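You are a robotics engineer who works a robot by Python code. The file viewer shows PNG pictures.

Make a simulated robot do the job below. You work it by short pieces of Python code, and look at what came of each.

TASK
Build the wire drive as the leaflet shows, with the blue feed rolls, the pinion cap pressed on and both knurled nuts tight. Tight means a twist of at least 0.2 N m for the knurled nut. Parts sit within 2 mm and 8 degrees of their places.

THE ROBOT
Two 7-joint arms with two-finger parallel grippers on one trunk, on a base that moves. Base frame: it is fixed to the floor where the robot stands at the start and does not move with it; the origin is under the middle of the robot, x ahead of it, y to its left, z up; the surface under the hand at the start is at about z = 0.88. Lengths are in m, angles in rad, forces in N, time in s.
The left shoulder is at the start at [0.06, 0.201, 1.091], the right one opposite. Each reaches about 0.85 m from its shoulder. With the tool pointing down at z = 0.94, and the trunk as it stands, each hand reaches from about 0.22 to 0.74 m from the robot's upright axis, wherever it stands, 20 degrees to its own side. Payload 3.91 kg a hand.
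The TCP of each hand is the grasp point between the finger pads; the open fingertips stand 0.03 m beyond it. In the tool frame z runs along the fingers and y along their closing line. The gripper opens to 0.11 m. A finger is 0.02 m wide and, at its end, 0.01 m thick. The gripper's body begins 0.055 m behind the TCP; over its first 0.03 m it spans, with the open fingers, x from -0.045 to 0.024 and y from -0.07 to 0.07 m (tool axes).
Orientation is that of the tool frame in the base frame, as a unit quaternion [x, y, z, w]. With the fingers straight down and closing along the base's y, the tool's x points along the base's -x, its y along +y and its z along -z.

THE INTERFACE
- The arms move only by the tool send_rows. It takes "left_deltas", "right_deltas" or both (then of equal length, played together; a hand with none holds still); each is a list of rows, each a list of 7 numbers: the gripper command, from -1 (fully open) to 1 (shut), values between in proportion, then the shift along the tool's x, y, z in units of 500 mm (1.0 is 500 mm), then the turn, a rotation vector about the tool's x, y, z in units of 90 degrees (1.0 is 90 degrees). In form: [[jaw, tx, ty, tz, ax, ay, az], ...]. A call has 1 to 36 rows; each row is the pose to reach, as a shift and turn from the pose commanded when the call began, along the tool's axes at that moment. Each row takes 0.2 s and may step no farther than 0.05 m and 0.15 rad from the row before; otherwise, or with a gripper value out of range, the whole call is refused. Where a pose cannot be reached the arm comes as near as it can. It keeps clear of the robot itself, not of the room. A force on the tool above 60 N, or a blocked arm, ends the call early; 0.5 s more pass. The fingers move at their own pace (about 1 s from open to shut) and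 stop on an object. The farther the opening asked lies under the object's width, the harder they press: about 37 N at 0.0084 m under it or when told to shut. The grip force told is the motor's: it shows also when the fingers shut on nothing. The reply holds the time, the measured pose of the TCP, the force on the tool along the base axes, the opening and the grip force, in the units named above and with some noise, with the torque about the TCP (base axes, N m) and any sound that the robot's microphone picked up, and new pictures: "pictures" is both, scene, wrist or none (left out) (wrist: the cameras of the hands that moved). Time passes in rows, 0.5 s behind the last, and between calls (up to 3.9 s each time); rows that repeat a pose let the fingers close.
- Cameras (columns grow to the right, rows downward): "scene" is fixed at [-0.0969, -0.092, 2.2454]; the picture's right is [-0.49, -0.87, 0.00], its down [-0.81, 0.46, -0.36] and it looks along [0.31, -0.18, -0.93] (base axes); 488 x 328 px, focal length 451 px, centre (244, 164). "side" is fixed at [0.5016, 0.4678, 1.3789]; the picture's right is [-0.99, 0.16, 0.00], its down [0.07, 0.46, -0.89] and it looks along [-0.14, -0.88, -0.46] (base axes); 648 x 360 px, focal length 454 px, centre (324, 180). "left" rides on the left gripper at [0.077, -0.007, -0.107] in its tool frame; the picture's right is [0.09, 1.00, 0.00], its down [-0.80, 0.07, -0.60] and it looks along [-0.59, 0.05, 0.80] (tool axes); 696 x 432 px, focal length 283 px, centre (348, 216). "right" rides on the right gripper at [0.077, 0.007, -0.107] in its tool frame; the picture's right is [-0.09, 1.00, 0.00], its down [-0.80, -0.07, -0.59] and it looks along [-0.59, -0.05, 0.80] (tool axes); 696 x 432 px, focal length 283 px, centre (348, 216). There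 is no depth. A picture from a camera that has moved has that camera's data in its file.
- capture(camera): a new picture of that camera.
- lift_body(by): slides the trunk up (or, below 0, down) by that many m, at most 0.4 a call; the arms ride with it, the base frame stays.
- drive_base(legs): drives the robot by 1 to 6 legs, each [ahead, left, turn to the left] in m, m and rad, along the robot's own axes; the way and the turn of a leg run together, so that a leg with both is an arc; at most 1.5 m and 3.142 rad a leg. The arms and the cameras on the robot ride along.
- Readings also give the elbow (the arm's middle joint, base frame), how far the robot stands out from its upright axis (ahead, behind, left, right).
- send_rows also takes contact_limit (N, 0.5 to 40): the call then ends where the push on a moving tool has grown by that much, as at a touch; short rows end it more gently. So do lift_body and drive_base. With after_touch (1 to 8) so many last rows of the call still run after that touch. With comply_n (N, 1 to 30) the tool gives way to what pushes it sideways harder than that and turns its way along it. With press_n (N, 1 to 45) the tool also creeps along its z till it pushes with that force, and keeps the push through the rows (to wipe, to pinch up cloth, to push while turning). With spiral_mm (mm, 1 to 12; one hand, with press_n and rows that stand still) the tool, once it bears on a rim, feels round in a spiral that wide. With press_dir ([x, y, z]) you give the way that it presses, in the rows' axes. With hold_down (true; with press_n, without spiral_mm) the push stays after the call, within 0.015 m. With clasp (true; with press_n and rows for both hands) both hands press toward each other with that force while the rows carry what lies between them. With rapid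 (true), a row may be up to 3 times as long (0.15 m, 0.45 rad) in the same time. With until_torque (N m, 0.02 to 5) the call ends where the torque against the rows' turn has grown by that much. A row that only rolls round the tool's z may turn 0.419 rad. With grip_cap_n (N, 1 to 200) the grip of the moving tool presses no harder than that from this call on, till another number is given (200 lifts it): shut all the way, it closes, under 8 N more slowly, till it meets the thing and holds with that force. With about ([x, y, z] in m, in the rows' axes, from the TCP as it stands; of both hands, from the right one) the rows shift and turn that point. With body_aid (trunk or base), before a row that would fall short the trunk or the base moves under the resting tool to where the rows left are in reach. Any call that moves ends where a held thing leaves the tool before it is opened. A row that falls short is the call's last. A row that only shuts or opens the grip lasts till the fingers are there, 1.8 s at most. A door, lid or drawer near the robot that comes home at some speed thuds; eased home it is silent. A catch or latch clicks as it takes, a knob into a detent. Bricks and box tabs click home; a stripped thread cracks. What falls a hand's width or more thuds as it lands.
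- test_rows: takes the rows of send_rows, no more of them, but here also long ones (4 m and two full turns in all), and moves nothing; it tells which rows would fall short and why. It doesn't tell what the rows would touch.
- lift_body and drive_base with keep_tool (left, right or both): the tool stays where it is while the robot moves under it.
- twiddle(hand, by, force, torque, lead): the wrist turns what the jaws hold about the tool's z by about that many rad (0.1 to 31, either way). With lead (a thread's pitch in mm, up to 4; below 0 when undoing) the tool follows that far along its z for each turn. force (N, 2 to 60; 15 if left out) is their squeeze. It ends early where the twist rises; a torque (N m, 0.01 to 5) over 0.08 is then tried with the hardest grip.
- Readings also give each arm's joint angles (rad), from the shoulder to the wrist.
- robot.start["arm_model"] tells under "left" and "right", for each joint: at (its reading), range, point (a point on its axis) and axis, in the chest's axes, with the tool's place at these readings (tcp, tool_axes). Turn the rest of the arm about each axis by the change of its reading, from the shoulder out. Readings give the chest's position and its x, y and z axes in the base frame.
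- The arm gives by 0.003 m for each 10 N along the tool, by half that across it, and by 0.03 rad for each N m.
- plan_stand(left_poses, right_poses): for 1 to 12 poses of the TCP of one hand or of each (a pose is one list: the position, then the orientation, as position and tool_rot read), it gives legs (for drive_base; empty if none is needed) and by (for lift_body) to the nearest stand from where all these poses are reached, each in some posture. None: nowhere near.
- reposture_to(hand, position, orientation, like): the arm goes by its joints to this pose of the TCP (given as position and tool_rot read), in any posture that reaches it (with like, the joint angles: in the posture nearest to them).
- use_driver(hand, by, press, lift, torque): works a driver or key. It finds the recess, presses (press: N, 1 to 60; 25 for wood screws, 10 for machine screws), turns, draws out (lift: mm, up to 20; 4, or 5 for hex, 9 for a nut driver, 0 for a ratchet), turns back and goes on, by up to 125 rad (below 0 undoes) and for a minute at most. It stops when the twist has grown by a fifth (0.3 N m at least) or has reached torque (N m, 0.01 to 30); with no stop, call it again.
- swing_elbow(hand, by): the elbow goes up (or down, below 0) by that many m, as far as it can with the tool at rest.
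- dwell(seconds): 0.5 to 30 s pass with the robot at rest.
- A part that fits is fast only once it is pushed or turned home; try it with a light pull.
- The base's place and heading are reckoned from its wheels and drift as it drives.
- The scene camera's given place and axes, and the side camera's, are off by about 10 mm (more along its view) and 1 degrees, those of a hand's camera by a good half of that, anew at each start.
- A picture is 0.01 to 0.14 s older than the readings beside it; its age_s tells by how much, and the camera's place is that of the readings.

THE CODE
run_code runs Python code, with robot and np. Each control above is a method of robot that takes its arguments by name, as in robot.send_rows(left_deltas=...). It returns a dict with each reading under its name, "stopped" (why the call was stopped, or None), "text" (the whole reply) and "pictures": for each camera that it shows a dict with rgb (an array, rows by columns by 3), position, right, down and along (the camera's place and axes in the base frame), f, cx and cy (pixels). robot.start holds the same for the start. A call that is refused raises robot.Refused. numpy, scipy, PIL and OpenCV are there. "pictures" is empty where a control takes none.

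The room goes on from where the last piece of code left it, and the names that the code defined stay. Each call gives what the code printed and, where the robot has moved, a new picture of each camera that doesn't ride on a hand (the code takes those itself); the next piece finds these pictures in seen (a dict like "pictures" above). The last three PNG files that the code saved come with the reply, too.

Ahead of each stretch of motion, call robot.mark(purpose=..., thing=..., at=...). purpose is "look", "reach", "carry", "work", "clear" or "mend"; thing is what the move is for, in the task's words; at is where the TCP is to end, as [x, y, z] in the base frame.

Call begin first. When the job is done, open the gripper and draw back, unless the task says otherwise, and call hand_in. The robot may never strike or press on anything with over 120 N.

Request:
begin()

```text
The code runs in /workdir/runs/start0.
clock: 0.0
left_position: [0.309, 0.0168, 1.2405]
left_tool_rot: [0.0, 1.0, 0.0, -0.001]
left_force: [-0.1, -0.2, 1.1]
left_torque: [0.0, 0.02, -0.02]
left_width: 0.11
left_finger_force: 0.0
left_joint angles: [-1.063, 0.239, -0.236, 1.522, -0.18, 1.646, 0.838]
left_elbow: [0.099, 0.2472, 1.4245]
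right_position: [0.3674, -0.3596, 1.211]
right_tool_rot: [0.0, 1.0, 0.001, 0.0]
right_force: [-0.2, -0.2, 0.7]
right_torque: [0.01, 0.0, -0.01]
right_width: 0.1104
right_finger_force: 0.1
right_joint angles: [0.916, -0.014, 0.785, 1.51, -0.337, 1.592, -0.145]
right_elbow: [0.0536, -0.3172, 1.4127]
trunk travel left (down, up): [-0.535, 0.055]
robot x, y, heading: [-0.0023, -0.0014, 0.003]
stands out: [0.412, 0.287, 0.321, 0.43]
chest position: [0.001, 0.0006, 1.0917]
chest axes: [[1.0, 0.0, -0.001], [0.0, 1.0, 0.0007], [0.001, -0.0007, 1.0]]
at 0 s; pictures: scene, side
```

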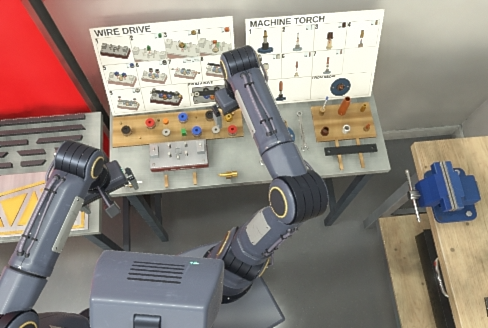

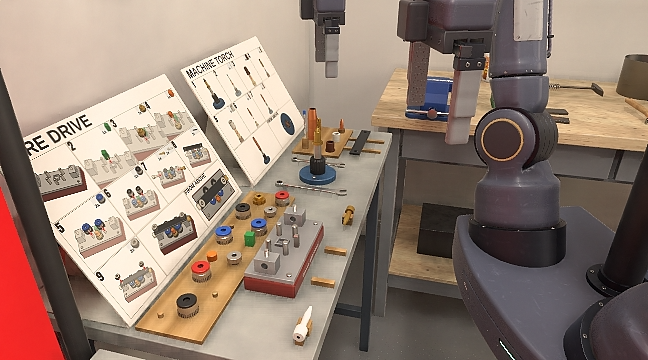

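```python
import numpy as np, cv2
from PIL import Image
print(robot.start.keys())
print(robot.start['arm_model'])
def save(p,name,scale=1,crop=None):
    im=Image.fromarray(np.asarray(p['rgb']).astype(np.uint8))
    if crop: im=im.crop(crop)
    if scale!=1: im=im.resize((int(im.width*scale),int(im.height*scale)),Image.LANCZOS)
    im.save(name)
P={}
for c in ['scene','side','left','right']:
    r=robot.capture(camera=c)
    P[c]=r['pictures'][c]
    print(c,{k:v for k,v in P[c].items() if k!='rgb'})
save(P['left'],'l.png',2);save(P['right'],'r.png',2);save(P['side'],'s.png',2.5)
```

```text
dict_keys(['stopped', 'text', 'clock', 'left_position', 'left_tool_rot', 'left_force', 'left_torque', 'left_width', 'left_finger_force', 'left_joint angles', 'left_elbow', 'right_position', 'right_tool_rot', 'right_force', 'right_torque', 'right_width', 'right_finger_force', 'right_joint angles', 'right_elbow', 'trunk travel left (down, up)', 'robot x, y, heading', 'stands out', 'chest position', 'chest axes', 'pictures', 'arm_model'])
{'left': {'at': [-1.06273, 0.23928, -0.23492, 1.52175, -0.17959, 1.64672, 0.83706], 'range': [[-2.25147, 2.25147], [-1.46608, 2.05949], [-2.56563, 2.56563], [0.03491, 2.6529], [-2.86234, 2.86234], [-2.00713, 2.00713], [-3.00197, 3.00197]], 'point': [[0.059, 0.1469, -0.151], [0.0589, 0.2022, 0.0001], [0.0705, 0.2163, 0.0999], [0.0975, 0.2492, 0.3326], [0.1642, 0.1753, 0.3403], [0.3058, 0.0182, 0.3567], [0.3059, 0.0181, 0.2867]], 'axis': [[-0.001, 0.3435, 0.9392], [0.8739, 0.4568, -0.1662], [-0.1143, -0.1392, -0.9837], [0.7399, 0.6488, -0.1778], [-0.6677, 0.7404, -0.0771], [0.7426, 0.6697, 0.0003], [-0.0011, 0.0008, 1.0]], 'slides': [False, False, False, False, False, False, False], 'tcp': [0.306, 0.018, 0.1517], 'tool_axes': [[-1.0, -0.0001, -0.0011],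 [-0.0001, 1.0, -0.0008], [0.0011, -0.0008, -1.0]]}, 'right': {'at': [0.9156, -0.01326, 0.7854, 1.50971, -0.3372, 1.59261, -0.14556], 'range': [[-2.25147, 2.25147], [-1.46608, 2.05949], [-2.56563, 2.56563], [0.03491, 2.6529], [-2.86234, 2.86234], [-2.00713, 2.00713], [-3.00197, 3.00197]], 'point': [[0.059, -0.1456, -0.1508], [0.0589, -0.2007, 0.0004], [0.0579, -0.2344, 0.0961], [0.0558, -0.313, 0.3192], [0.1546, -0.3275, 0.3215], [0.3644, -0.3583, 0.3264], [0.3645, -0.3583, 0.2564]], 'axis': [[0.001, 0.3423, -0.9396], [0.7927, 0.5725, 0.2094], [-0.0091, -0.3324, 0.9431], [0.1296, 0.9348, 0.3307], [0.9891, -0.1453, 0.0231], [0.1453, 0.9894, 0.0], [0.0013, -0.0002, -1.0]], 'slides': [False, False, False, False, False, False, False], 'tcp': [0.3647, -0.3584, 0.1214], 'tool_axes': [[-1.0, 0.0002, -0.0013], [0.0002, 1.0, -0.0002], [0.0013, -0.0002, -1.0]]}}
scene {'position': array([-0.0969, -0.092 ,  2.2454]), 'right': array([-0.4934, -0.8698,  0.    ]), 'down': array([-0.8113,  0.4602, -0.3605]), 'along': array([ 0.3136, -0.1779, -0.9327]), 'f': 450.6, 'cx': 244.0, 'cy': 164.0, 'age_s': 0.051}
side {'position': array([0.5016, 0.4678, 1.3789]), 'right': array([-0.9874,  0.1582,  0.    ]), 'down': array([ 0.0733,  0.4576, -0.8861]), 'along': array([-0.1402, -0.875 , -0.4634]), 'f': 453.9, 'cx': 324.0, 'cy': 180.0, 'age_s': 0.034}
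left {'position': array([0.2317, 0.0103, 1.3486]), 'right': array([-8.690e-02,  9.962e-01,  9.000e-04]), 'down': array([0.8018, 0.0694, 0.5936]), 'along': array([ 0.5913,  0.0523, -0.8048]), 'f': 283.2, 'cx': 348.0, 'cy': 216.0, 'age_s': 0.046}
right {'position': array([ 0.2905, -0.3519,  1.3183]), 'right': array([8.800e-02, 9.961e-01, 7.000e-04]), 'down': array([ 0.8016, -0.0712,  0.5936]), 'along': array([ 0.5913, -0.0517, -0.8048]), 'f': 283.2, 'cx': 348.0, 'cy': 216.0, 'age_s': 0.018}
at 0 s; pictures: l.png, r.png, s.png
```

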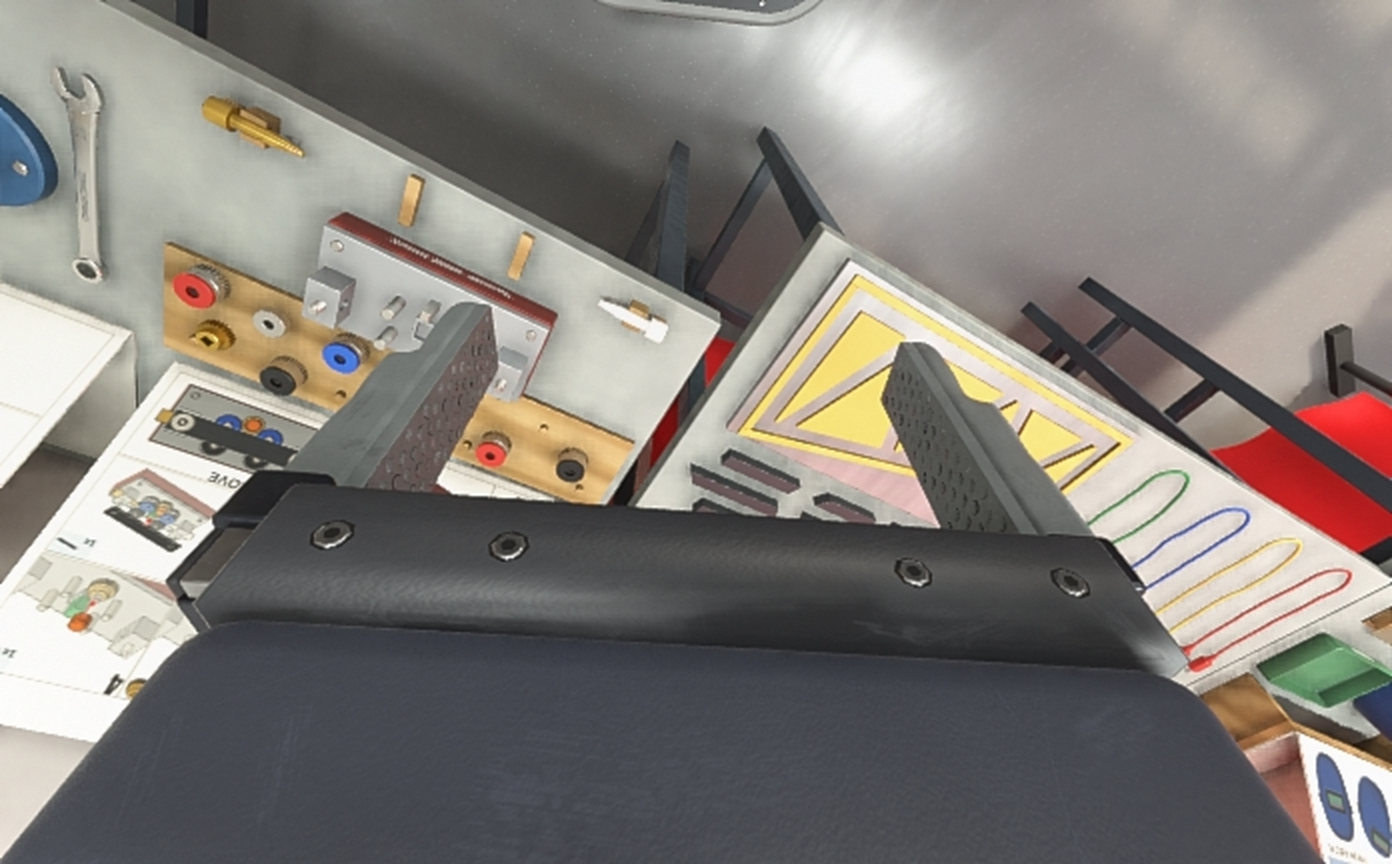

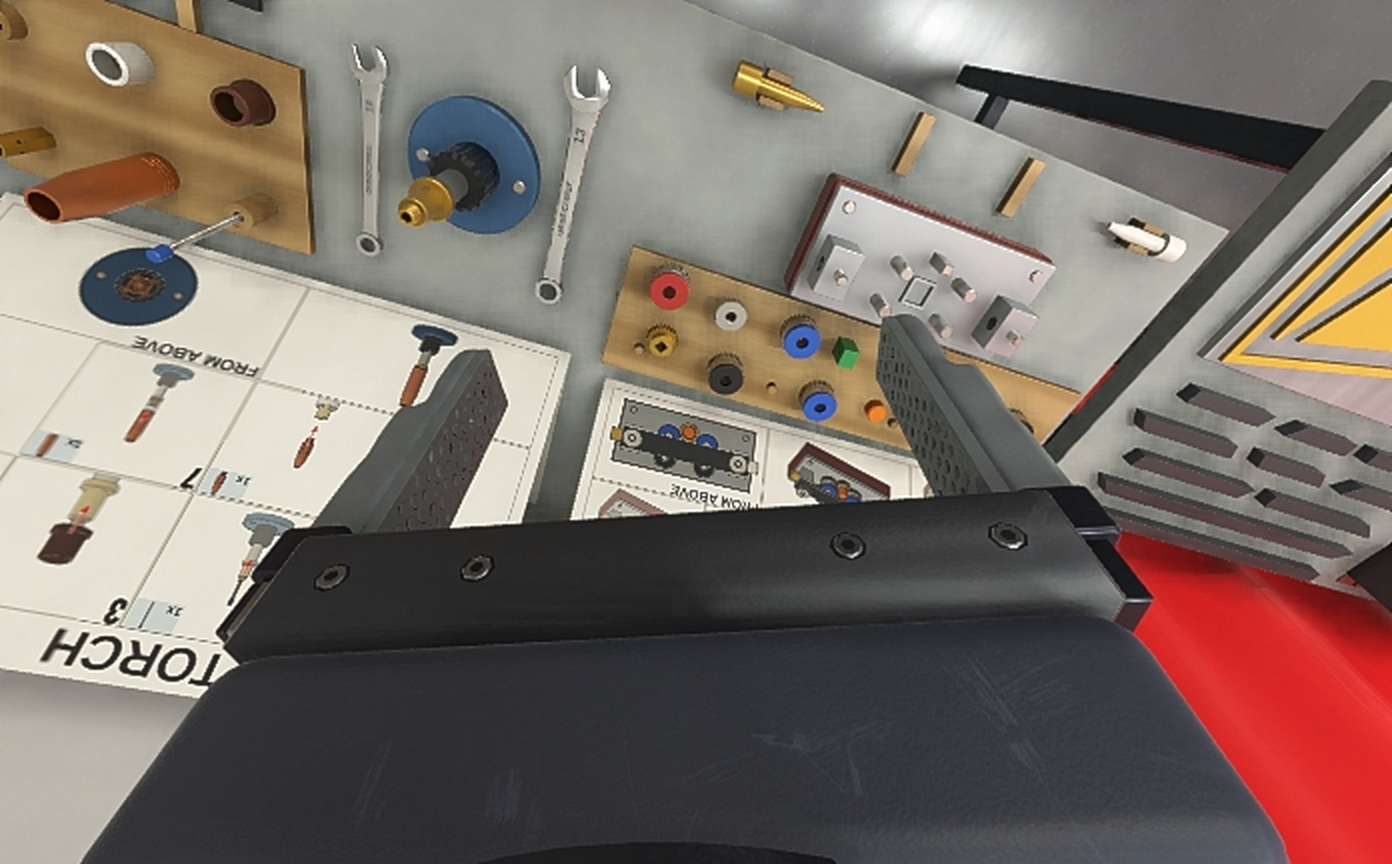

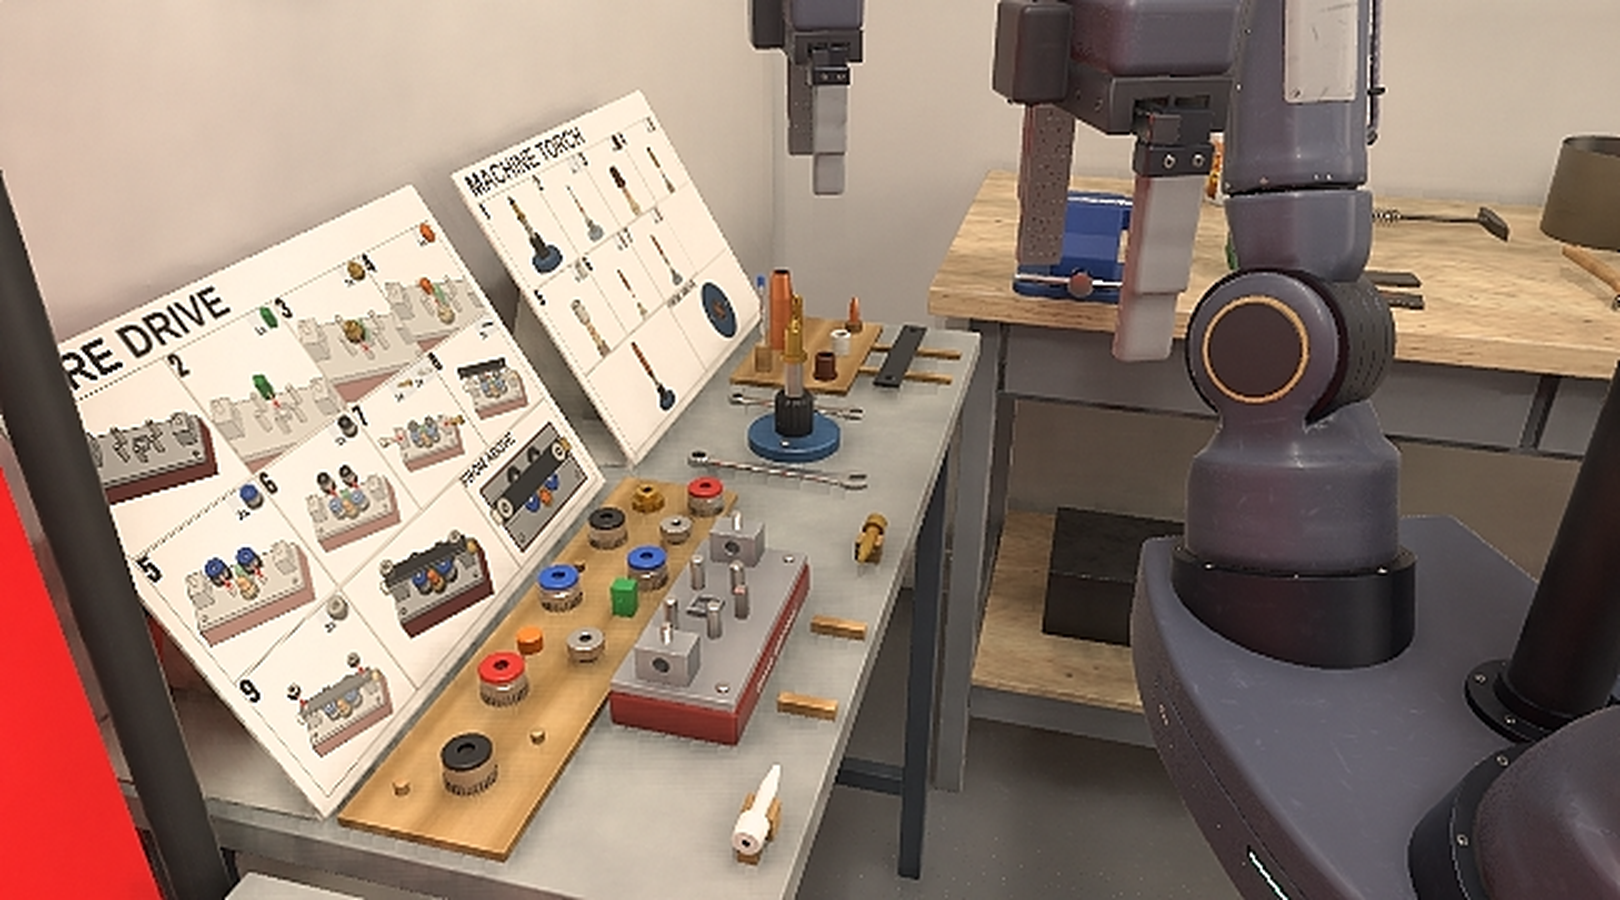

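```python
def cap(c,n=4):
    ims=[]
    for i in range(n):
        p=robot.capture(camera=c)['pictures'][c]; ims.append(np.asarray(p['rgb']).astype(float))
    p=dict(p); p['rgb']=np.clip(np.mean(ims,0),0,255)
    for k in ['position','right','down','along']: p[k]=np.array(p[k],float)
    return p
for c in P: P[c]=cap(c,8)
P0=dict(P)
save(P['side'],'s.png',5,(20,60,260,340))
save(P['scene'],'sc.png',5,(80,5,400,205))
save(P['right'],'r.png',5,(290,20,620,260))
```

```text
at 0 s; pictures: s.png, sc.png, r.png
```

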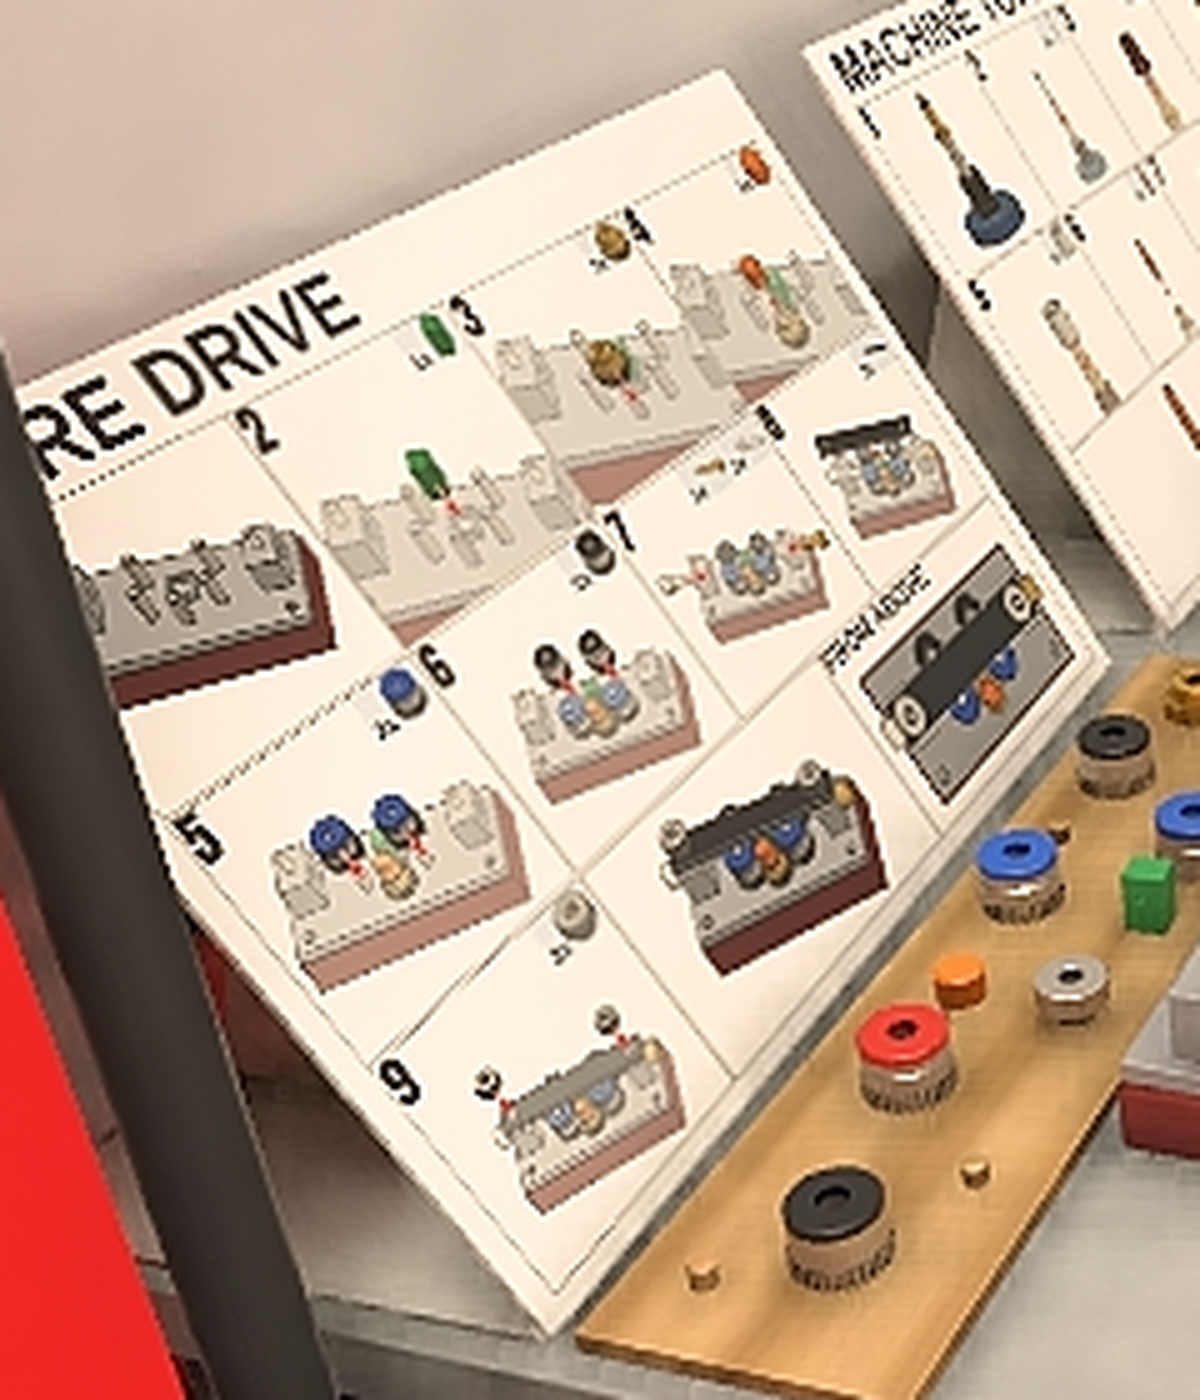

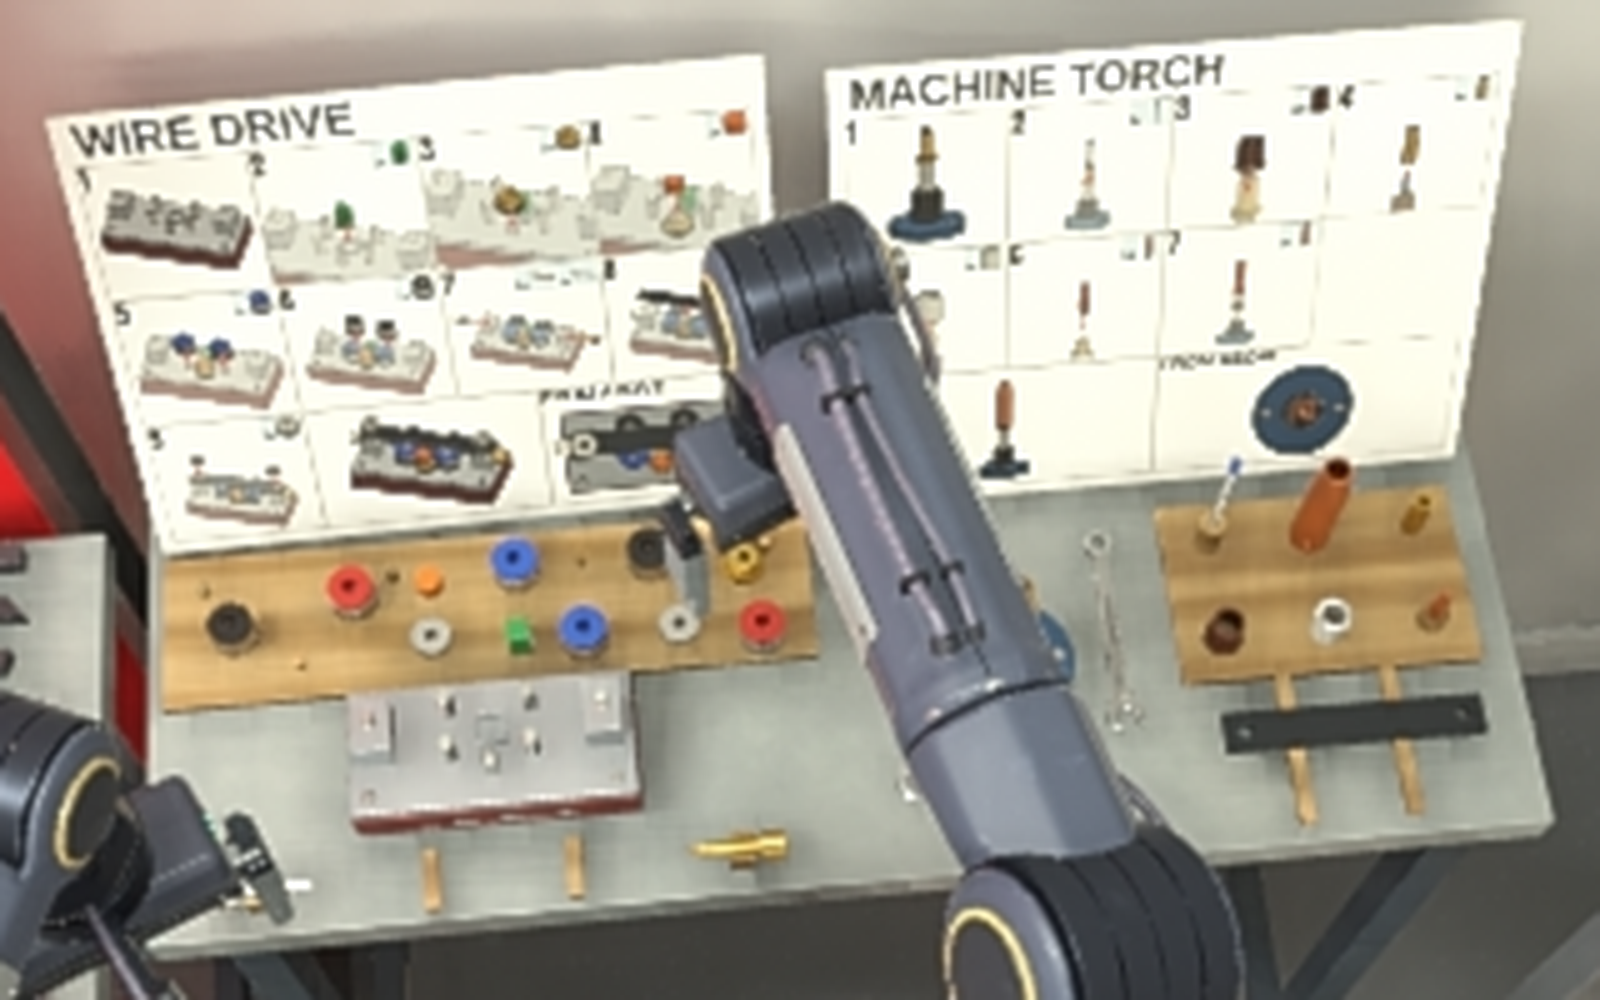

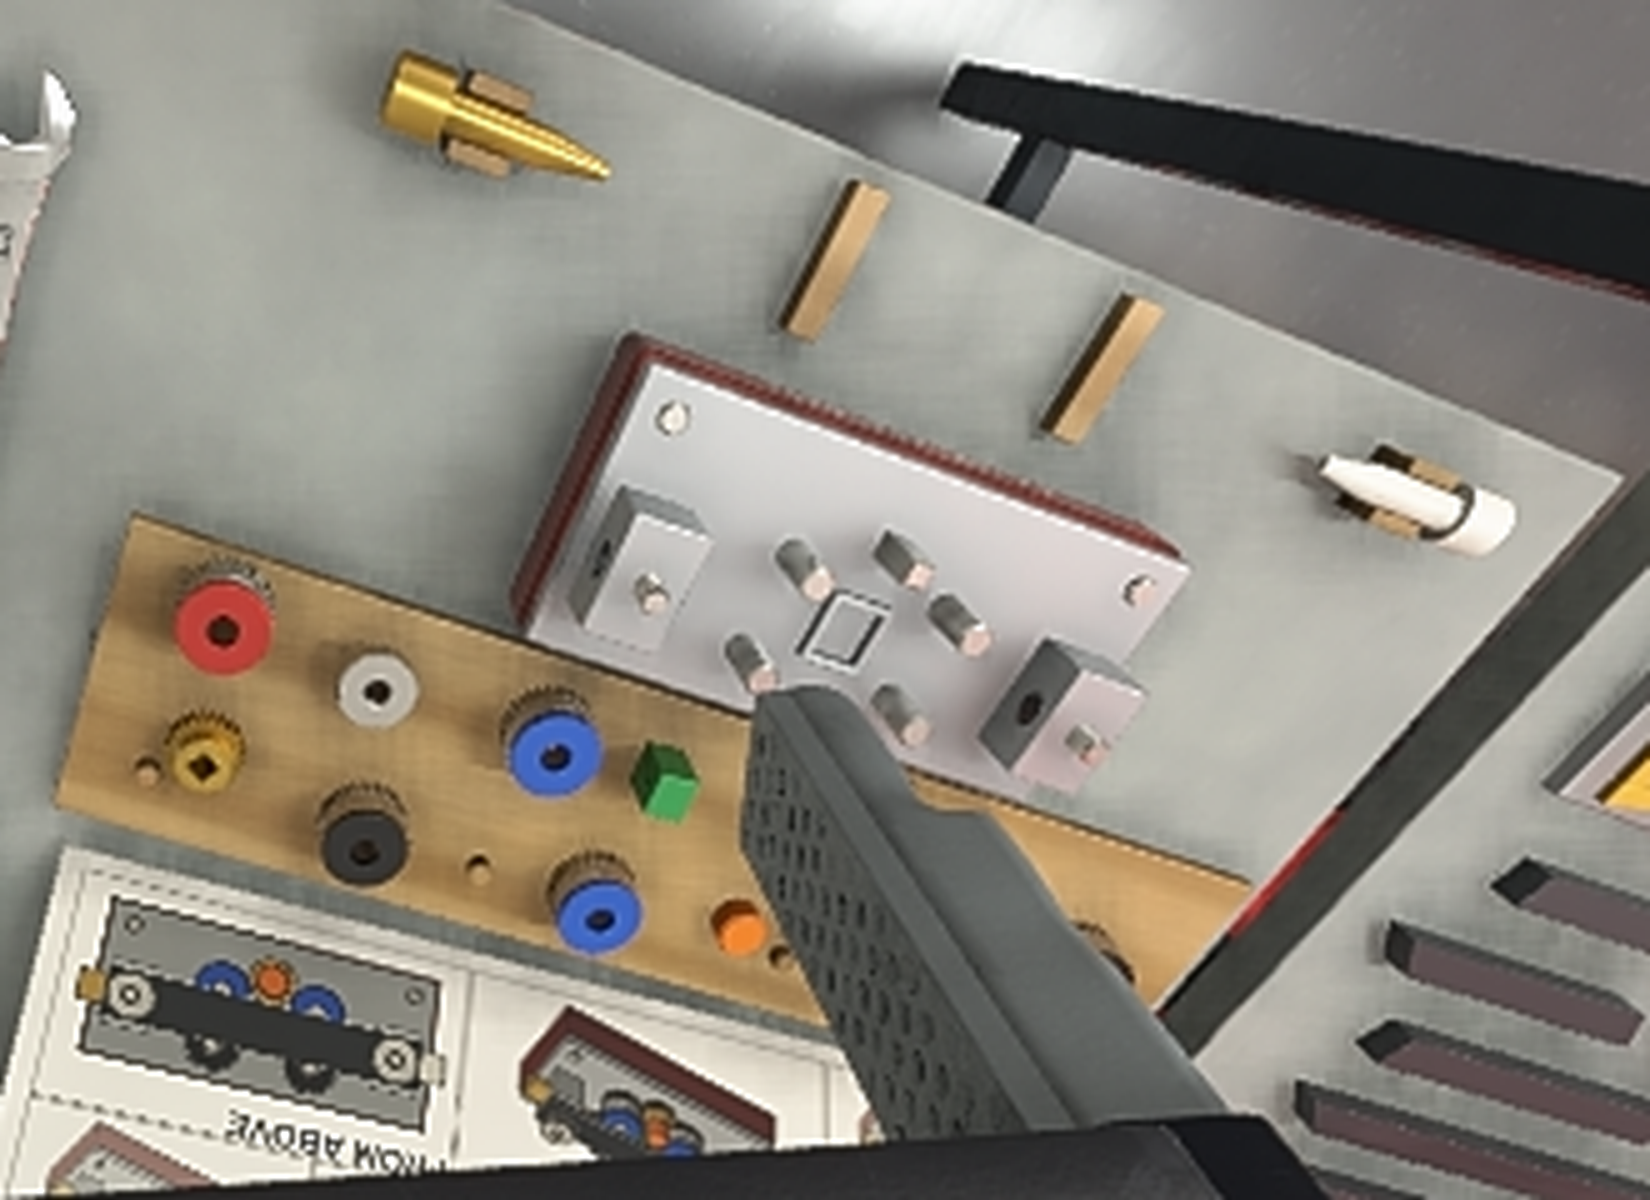

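```python
from scipy.spatial.transform import Rotation as Rot, Slerp
from scipy.optimize import least_squares
np.set_printoptions(precision=4,suppress=True,linewidth=150)
def camR(p):
    M=np.array([p['right'],p['down'],p['along']]).T
    u,s,vt=np.linalg.svd(M); return u@vt
def proj(p,X):
    X=np.asarray(X,float); c=(X-p['position'])@camR(p)
    return np.stack([p['cx']+p['f']*c[...,0]/c[...,2],p['cy']+p['f']*c[...,1]/c[...,2]],-1)
def ray(p,uv):
    d=camR(p)@np.array([(uv[0]-p['cx'])/p['f'],(uv[1]-p['cy'])/p['f'],1]); return d/np.linalg.norm(d)
def onz(p,uv,z):
    d=ray(p,uv); return p['position']+d*(z-p['position'][2])/d[2]
def tri(obs):
    A=np.zeros((3,3));b=np.zeros(3)
    for p,uv in obs:
        d=ray(p,uv);M=np.eye(3)-np.outer(d,d);A+=M;b+=M@p['position']
    return np.linalg.solve(A,b)
def cv(d,o,s): return {k:(o[0]+v[0]/s,o[1]+v[1]/s) for k,v in d.items()}
O0={}
O0['right']=cv(dict(redR=(223,628),nut1=(378,690),blue1=(555,756),black1=(365,849),blue2=(598,918),pinion=(202,767),green=(672,798),orange=(741,932),studR=(654,599),studL=(1091,750),pFR=(818,585),pFL=(975,640),pBR=(763,678),pBL=(912,731),sq=(920,575),scR=(673,416),scL=(1140,590),brasstip=(609,174),whitetip=(1322,467)),(290,20),5)
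O0['scene']=cv(dict(redR=(762,621),nut1=(679,622),blue1=(583,626),black1=(649,551),blue2=(513,558),pinion=(744,562),green=(518,628),orange=(428,578),nut2=(430,635),redL=(350,585),black2=(230,623),studR=(600,695),studL=(371,719),pFR=(531,736),pFL=(447,744),sq=(490,759),scR=(619,777),scL=(369,797),barL=(1245,733),barR=(1462,714)),(80,5),5)
O0['side']=cv(dict(redR=(705,486),nut1=(676,523),blue1=(646,555),black1=(607,515),blue2=(558,575),pinion=(648,489),green=(623,583),orange=(529,633),nut2=(586,637),redL=(501,665),black2=(467,748),studR=(737,514),studL=(666,624),scR=(788,559),scL=(722,688),whitetip=(777,767)),(0,0),2.5)
O0['left']=cv(dict(redR=(193,289),nut1=(268,323),blue1=(340,358),black1=(278,380),pinion=(208,339),redL=(491,454),black2=(571,469),studR=(316,308),studL=(500,385),scR=(336,245),scL=(531,335),brasstip=(303,154),whitetip=(600,302)),(0,0),2)
names=sorted({k for c in O0 for k in O0[c] if sum(k in O0[d] for d in O0)>1})
cams=list(O0)
def adj(p,x):
    q=dict(p);R=Rot.from_rotvec(x[3:]).as_matrix()@camR(p)
    q['position']=p['position']+x[:3];q['right'],q['down'],q['along']=R.T;return q
X0=np.array([tri([(P0[c],O0[c][n]) for c in cams if n in O0[c]]) for n in names])
def res(x):
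    r=[];X=x[24:].reshape(-1,3)
    for i,c in enumerate(cams):
        q=adj(P0[c],x[6*i:6*i+6]);s=0.55 if c in('left','right') else 1
        r+=list(x[6*i:6*i+3]/(0.006*s))+list(x[6*i+3:6*i+6]/(0.012*s))
        for j,n in enumerate(names):
            if n in O0[c]: r+=list((proj(q,X[j])-O0[c][n])/0.4)
    return np.array(r)
s=least_squares(res,np.r_[np.zeros(24),X0.ravel()],loss='soft_l1')
print(s.cost,s.x[:24].reshape(4,6))
PT=dict(zip(names,s.x[24:].reshape(-1,3)))
PA={c:adj(P0[c],s.x[6*i:6*i+6]) for i,c in enumerate(cams)}
FIX={c:s.x[6*i:6*i+6] for i,c in enumerate(cams)}
for n in names: print(n,PT[n],[np.round(proj(PA[c],PT[n])-O0[c][n],1).tolist() for c in cams if n in O0[c]])
d=PT['studL']-PT['studR'];print(np.linalg.norm(d),np.degrees(np.arctan2(d[1],d[0])))
d=PT['scL']-PT['scR'];print(np.linalg.norm(d),np.degrees(np.arctan2(d[1],d[0])))
for n in ['barL','barR']: print(n,onz(PA['scene'],O0['scene'][n],0.895))
```

```text
24.865610734634547 [[-0.0032 -0.0001  0.0015  0.0053 -0.0015  0.0004]
 [ 0.0013 -0.     -0.0003 -0.0089  0.0155  0.0016]
 [ 0.0061 -0.0001 -0.0035 -0.0035  0.0048 -0.0009]
 [ 0.0006  0.0001 -0.0004  0.0029 -0.0081  0.0076]]
black1 [ 0.5421 -0.3457  0.9014] [[0.2, -0.1], [-0.0, -0.6], [0.1, 0.3], [-0.2, 0.1]]
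black2 [ 0.6258 -0.0811  0.9021] [[0.0, 0.1], [0.1, 0.1], [-0.1, 0.2]]
blue1 [ 0.5126 -0.2817  0.9014] [[-0.0, 0.2], [0.1, -0.0], [0.1, -0.1], [0.2, -0.1]]
blue2 [ 0.5789 -0.2645  0.9008] [[0.1, 0.0], [0.3, 0.0], [-0.1, 0.0]]
brasstip [ 0.3463 -0.2692  0.889 ] [[-0.0, -0.1], [0.0, 0.1]]
green [ 0.5307 -0.2427  0.9034] [[-0.1, 0.1], [-0.1, 0.2], [0.0, -0.0]]
nut1 [ 0.4869 -0.3386  0.8946] [[-0.2, 0.1], [0.1, 0.2], [0.0, -0.3], [0.3, -0.1]]
nut2 [ 0.5577 -0.1914  0.8953] [[0.0, 0.2], [-0.1, -0.0]]
orange [ 0.598  -0.2094  0.8899] [[0.0, 0.2], [0.2, 0.2], [0.0, 0.1]]
pFL [ 0.4696 -0.1655  0.9307] [[-0.0, -0.1], [-0.1, -0.3]]
pFR [ 0.4483 -0.2137  0.9318] [[-0.0, -0.1], [-0.1, -0.3]]
pinion [ 0.5084 -0.3983  0.8943] [[0.1, -0.6], [-0.2, -0.8], [-0.3, 0.1], [-0.2, -0.0]]
redL [ 0.6126 -0.1608  0.9015] [[0.0, 0.3], [-0.2, -0.1], [0.0, -0.1]]
redR [ 0.4587 -0.3857  0.9003] [[-0.2, -0.1], [0.1, 0.2], [0.3, -0.1], [0.2, 0.5]]
scL [ 0.4698 -0.1076  0.9072] [[-0.1, 0.5], [-0.0, 0.1], [0.1, -0.2], [0.4, -0.5]]
scR [ 0.4059 -0.2522  0.9068] [[-0.2, 0.3], [-0.0, -0.1], [0.3, -0.4], [0.7, -0.3]]
sq [ 0.4485 -0.1847  0.9301] [[-0.0, -0.2], [-0.2, -0.5]]
studL [ 0.5021 -0.1302  0.9432] [[0.0, -0.1], [-0.3, -0.1], [0.2, 0.5], [-1.1, 0.5]]
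studR [ 0.444  -0.262   0.9425] [[0.2, -0.0], [0.1, 0.8], [-0.3, 0.3], [-0.5, 0.1]]
whitetip [ 0.443  -0.0517  0.888 ] [[0.1, -0.1], [-0.6, -0.0], [-0.1, -0.3]]
0.1440279091807617 66.223870517776
0.1580963147264615 66.16230359973227
barL [ 0.2394 -0.6221  0.895 ]
barR [ 0.1816 -0.7535  0.895 ]
at 0 s; pictures: none, as the robot has not moved
```

```python
TH=np.radians(-23.8)
RB=Rot.from_euler('z',TH).as_matrix(); OB=(PT['studL']+PT['studR'])/2; OB[2]=0
def toB(X): return (np.asarray(X)-OB)@RB
def frB(X): return np.asarray(X,float)@RB.T+OB
for n in names: print(n,toB(PT[n]))
for n in ['barL','barR']: print(n,toB(onz(PA['scene'],O0['scene'][n],0.895)))
TR=tri([(PA['scene'],(80+764/5,5+55/5)),(PA['side'],(20+722/5,60+68/5))])
BL=tri([(PA['scene'],(80+166/5,5+556/5)),(PA['side'],(20+546/5,60+1337/5))])
BR=tri([(PA['right'],(290+66/5,20+848/5)),(PA['side'],(20+1111/5,60+660/5))])
print(toB(TR),toB(BL),toB(BR))
def rect(p,o,ex,ey,w,h,interp=cv2.INTER_CUBIC):
    i,j=np.meshgrid(np.arange(w)+.5,np.arange(h)+.5)
    X=o+i[...,None]*ex+j[...,None]*ey
    uv=proj(p,X).astype(np.float32)-0.5
    return np.clip(cv2.remap(p['rgb'].astype(np.float32),uv[...,0],uv[...,1],interp),0,255).astype(np.uint8)
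TL=TR+BL-BR
Image.fromarray(rect(PA['side'],TL,(BR-BL)/1600,(BL-TL)/1150,1600,1150)).save('a.png')
save(P0['side'],'s.png',7,(150,175,370,355))
save(P0['left'],'l.png',6,(0,160,240,380))
```

```text
black1 [ 0.1235 -0.109   0.9014]
black2 [0.0933 0.1669 0.9021]
blue1 [ 0.0707 -0.0623  0.9014]
blue2 [ 0.1244 -0.0199  0.9008]
brasstip [-0.0864 -0.118   0.889 ]
green [ 0.0715 -0.0193  0.9034]
nut1 [ 0.0702 -0.1247  0.8946]
nut2 [0.0756 0.0385 0.8953]
orange [0.1197 0.0383 0.8899]
pFL [-0.0155  0.0266  0.9307]
pFR [-0.0155 -0.0261  0.9318]
pinion [ 0.1139 -0.1707  0.8943]
redL [0.1134 0.0886 0.9015]
redR [ 0.0634 -0.1792  0.9003]
scL [-0.0387  0.0797  0.9072]
scR [-0.0388 -0.0784  0.9068]
sq [-0.027   0.0006  0.9301]
studL [-0.      0.072   0.9432]
studR [ 0.     -0.072   0.9425]
whitetip [-0.0857  0.12    0.888 ]
barL [-0.0418 -0.484   0.895 ]
barR [-0.0417 -0.6276  0.895 ]
[ 0.3241 -0.2062  1.1368] [0.1623 0.2161 0.8745] [ 0.1707 -0.2061  0.8767]
at 0 s; pictures: a.png, s.png, l.png
```

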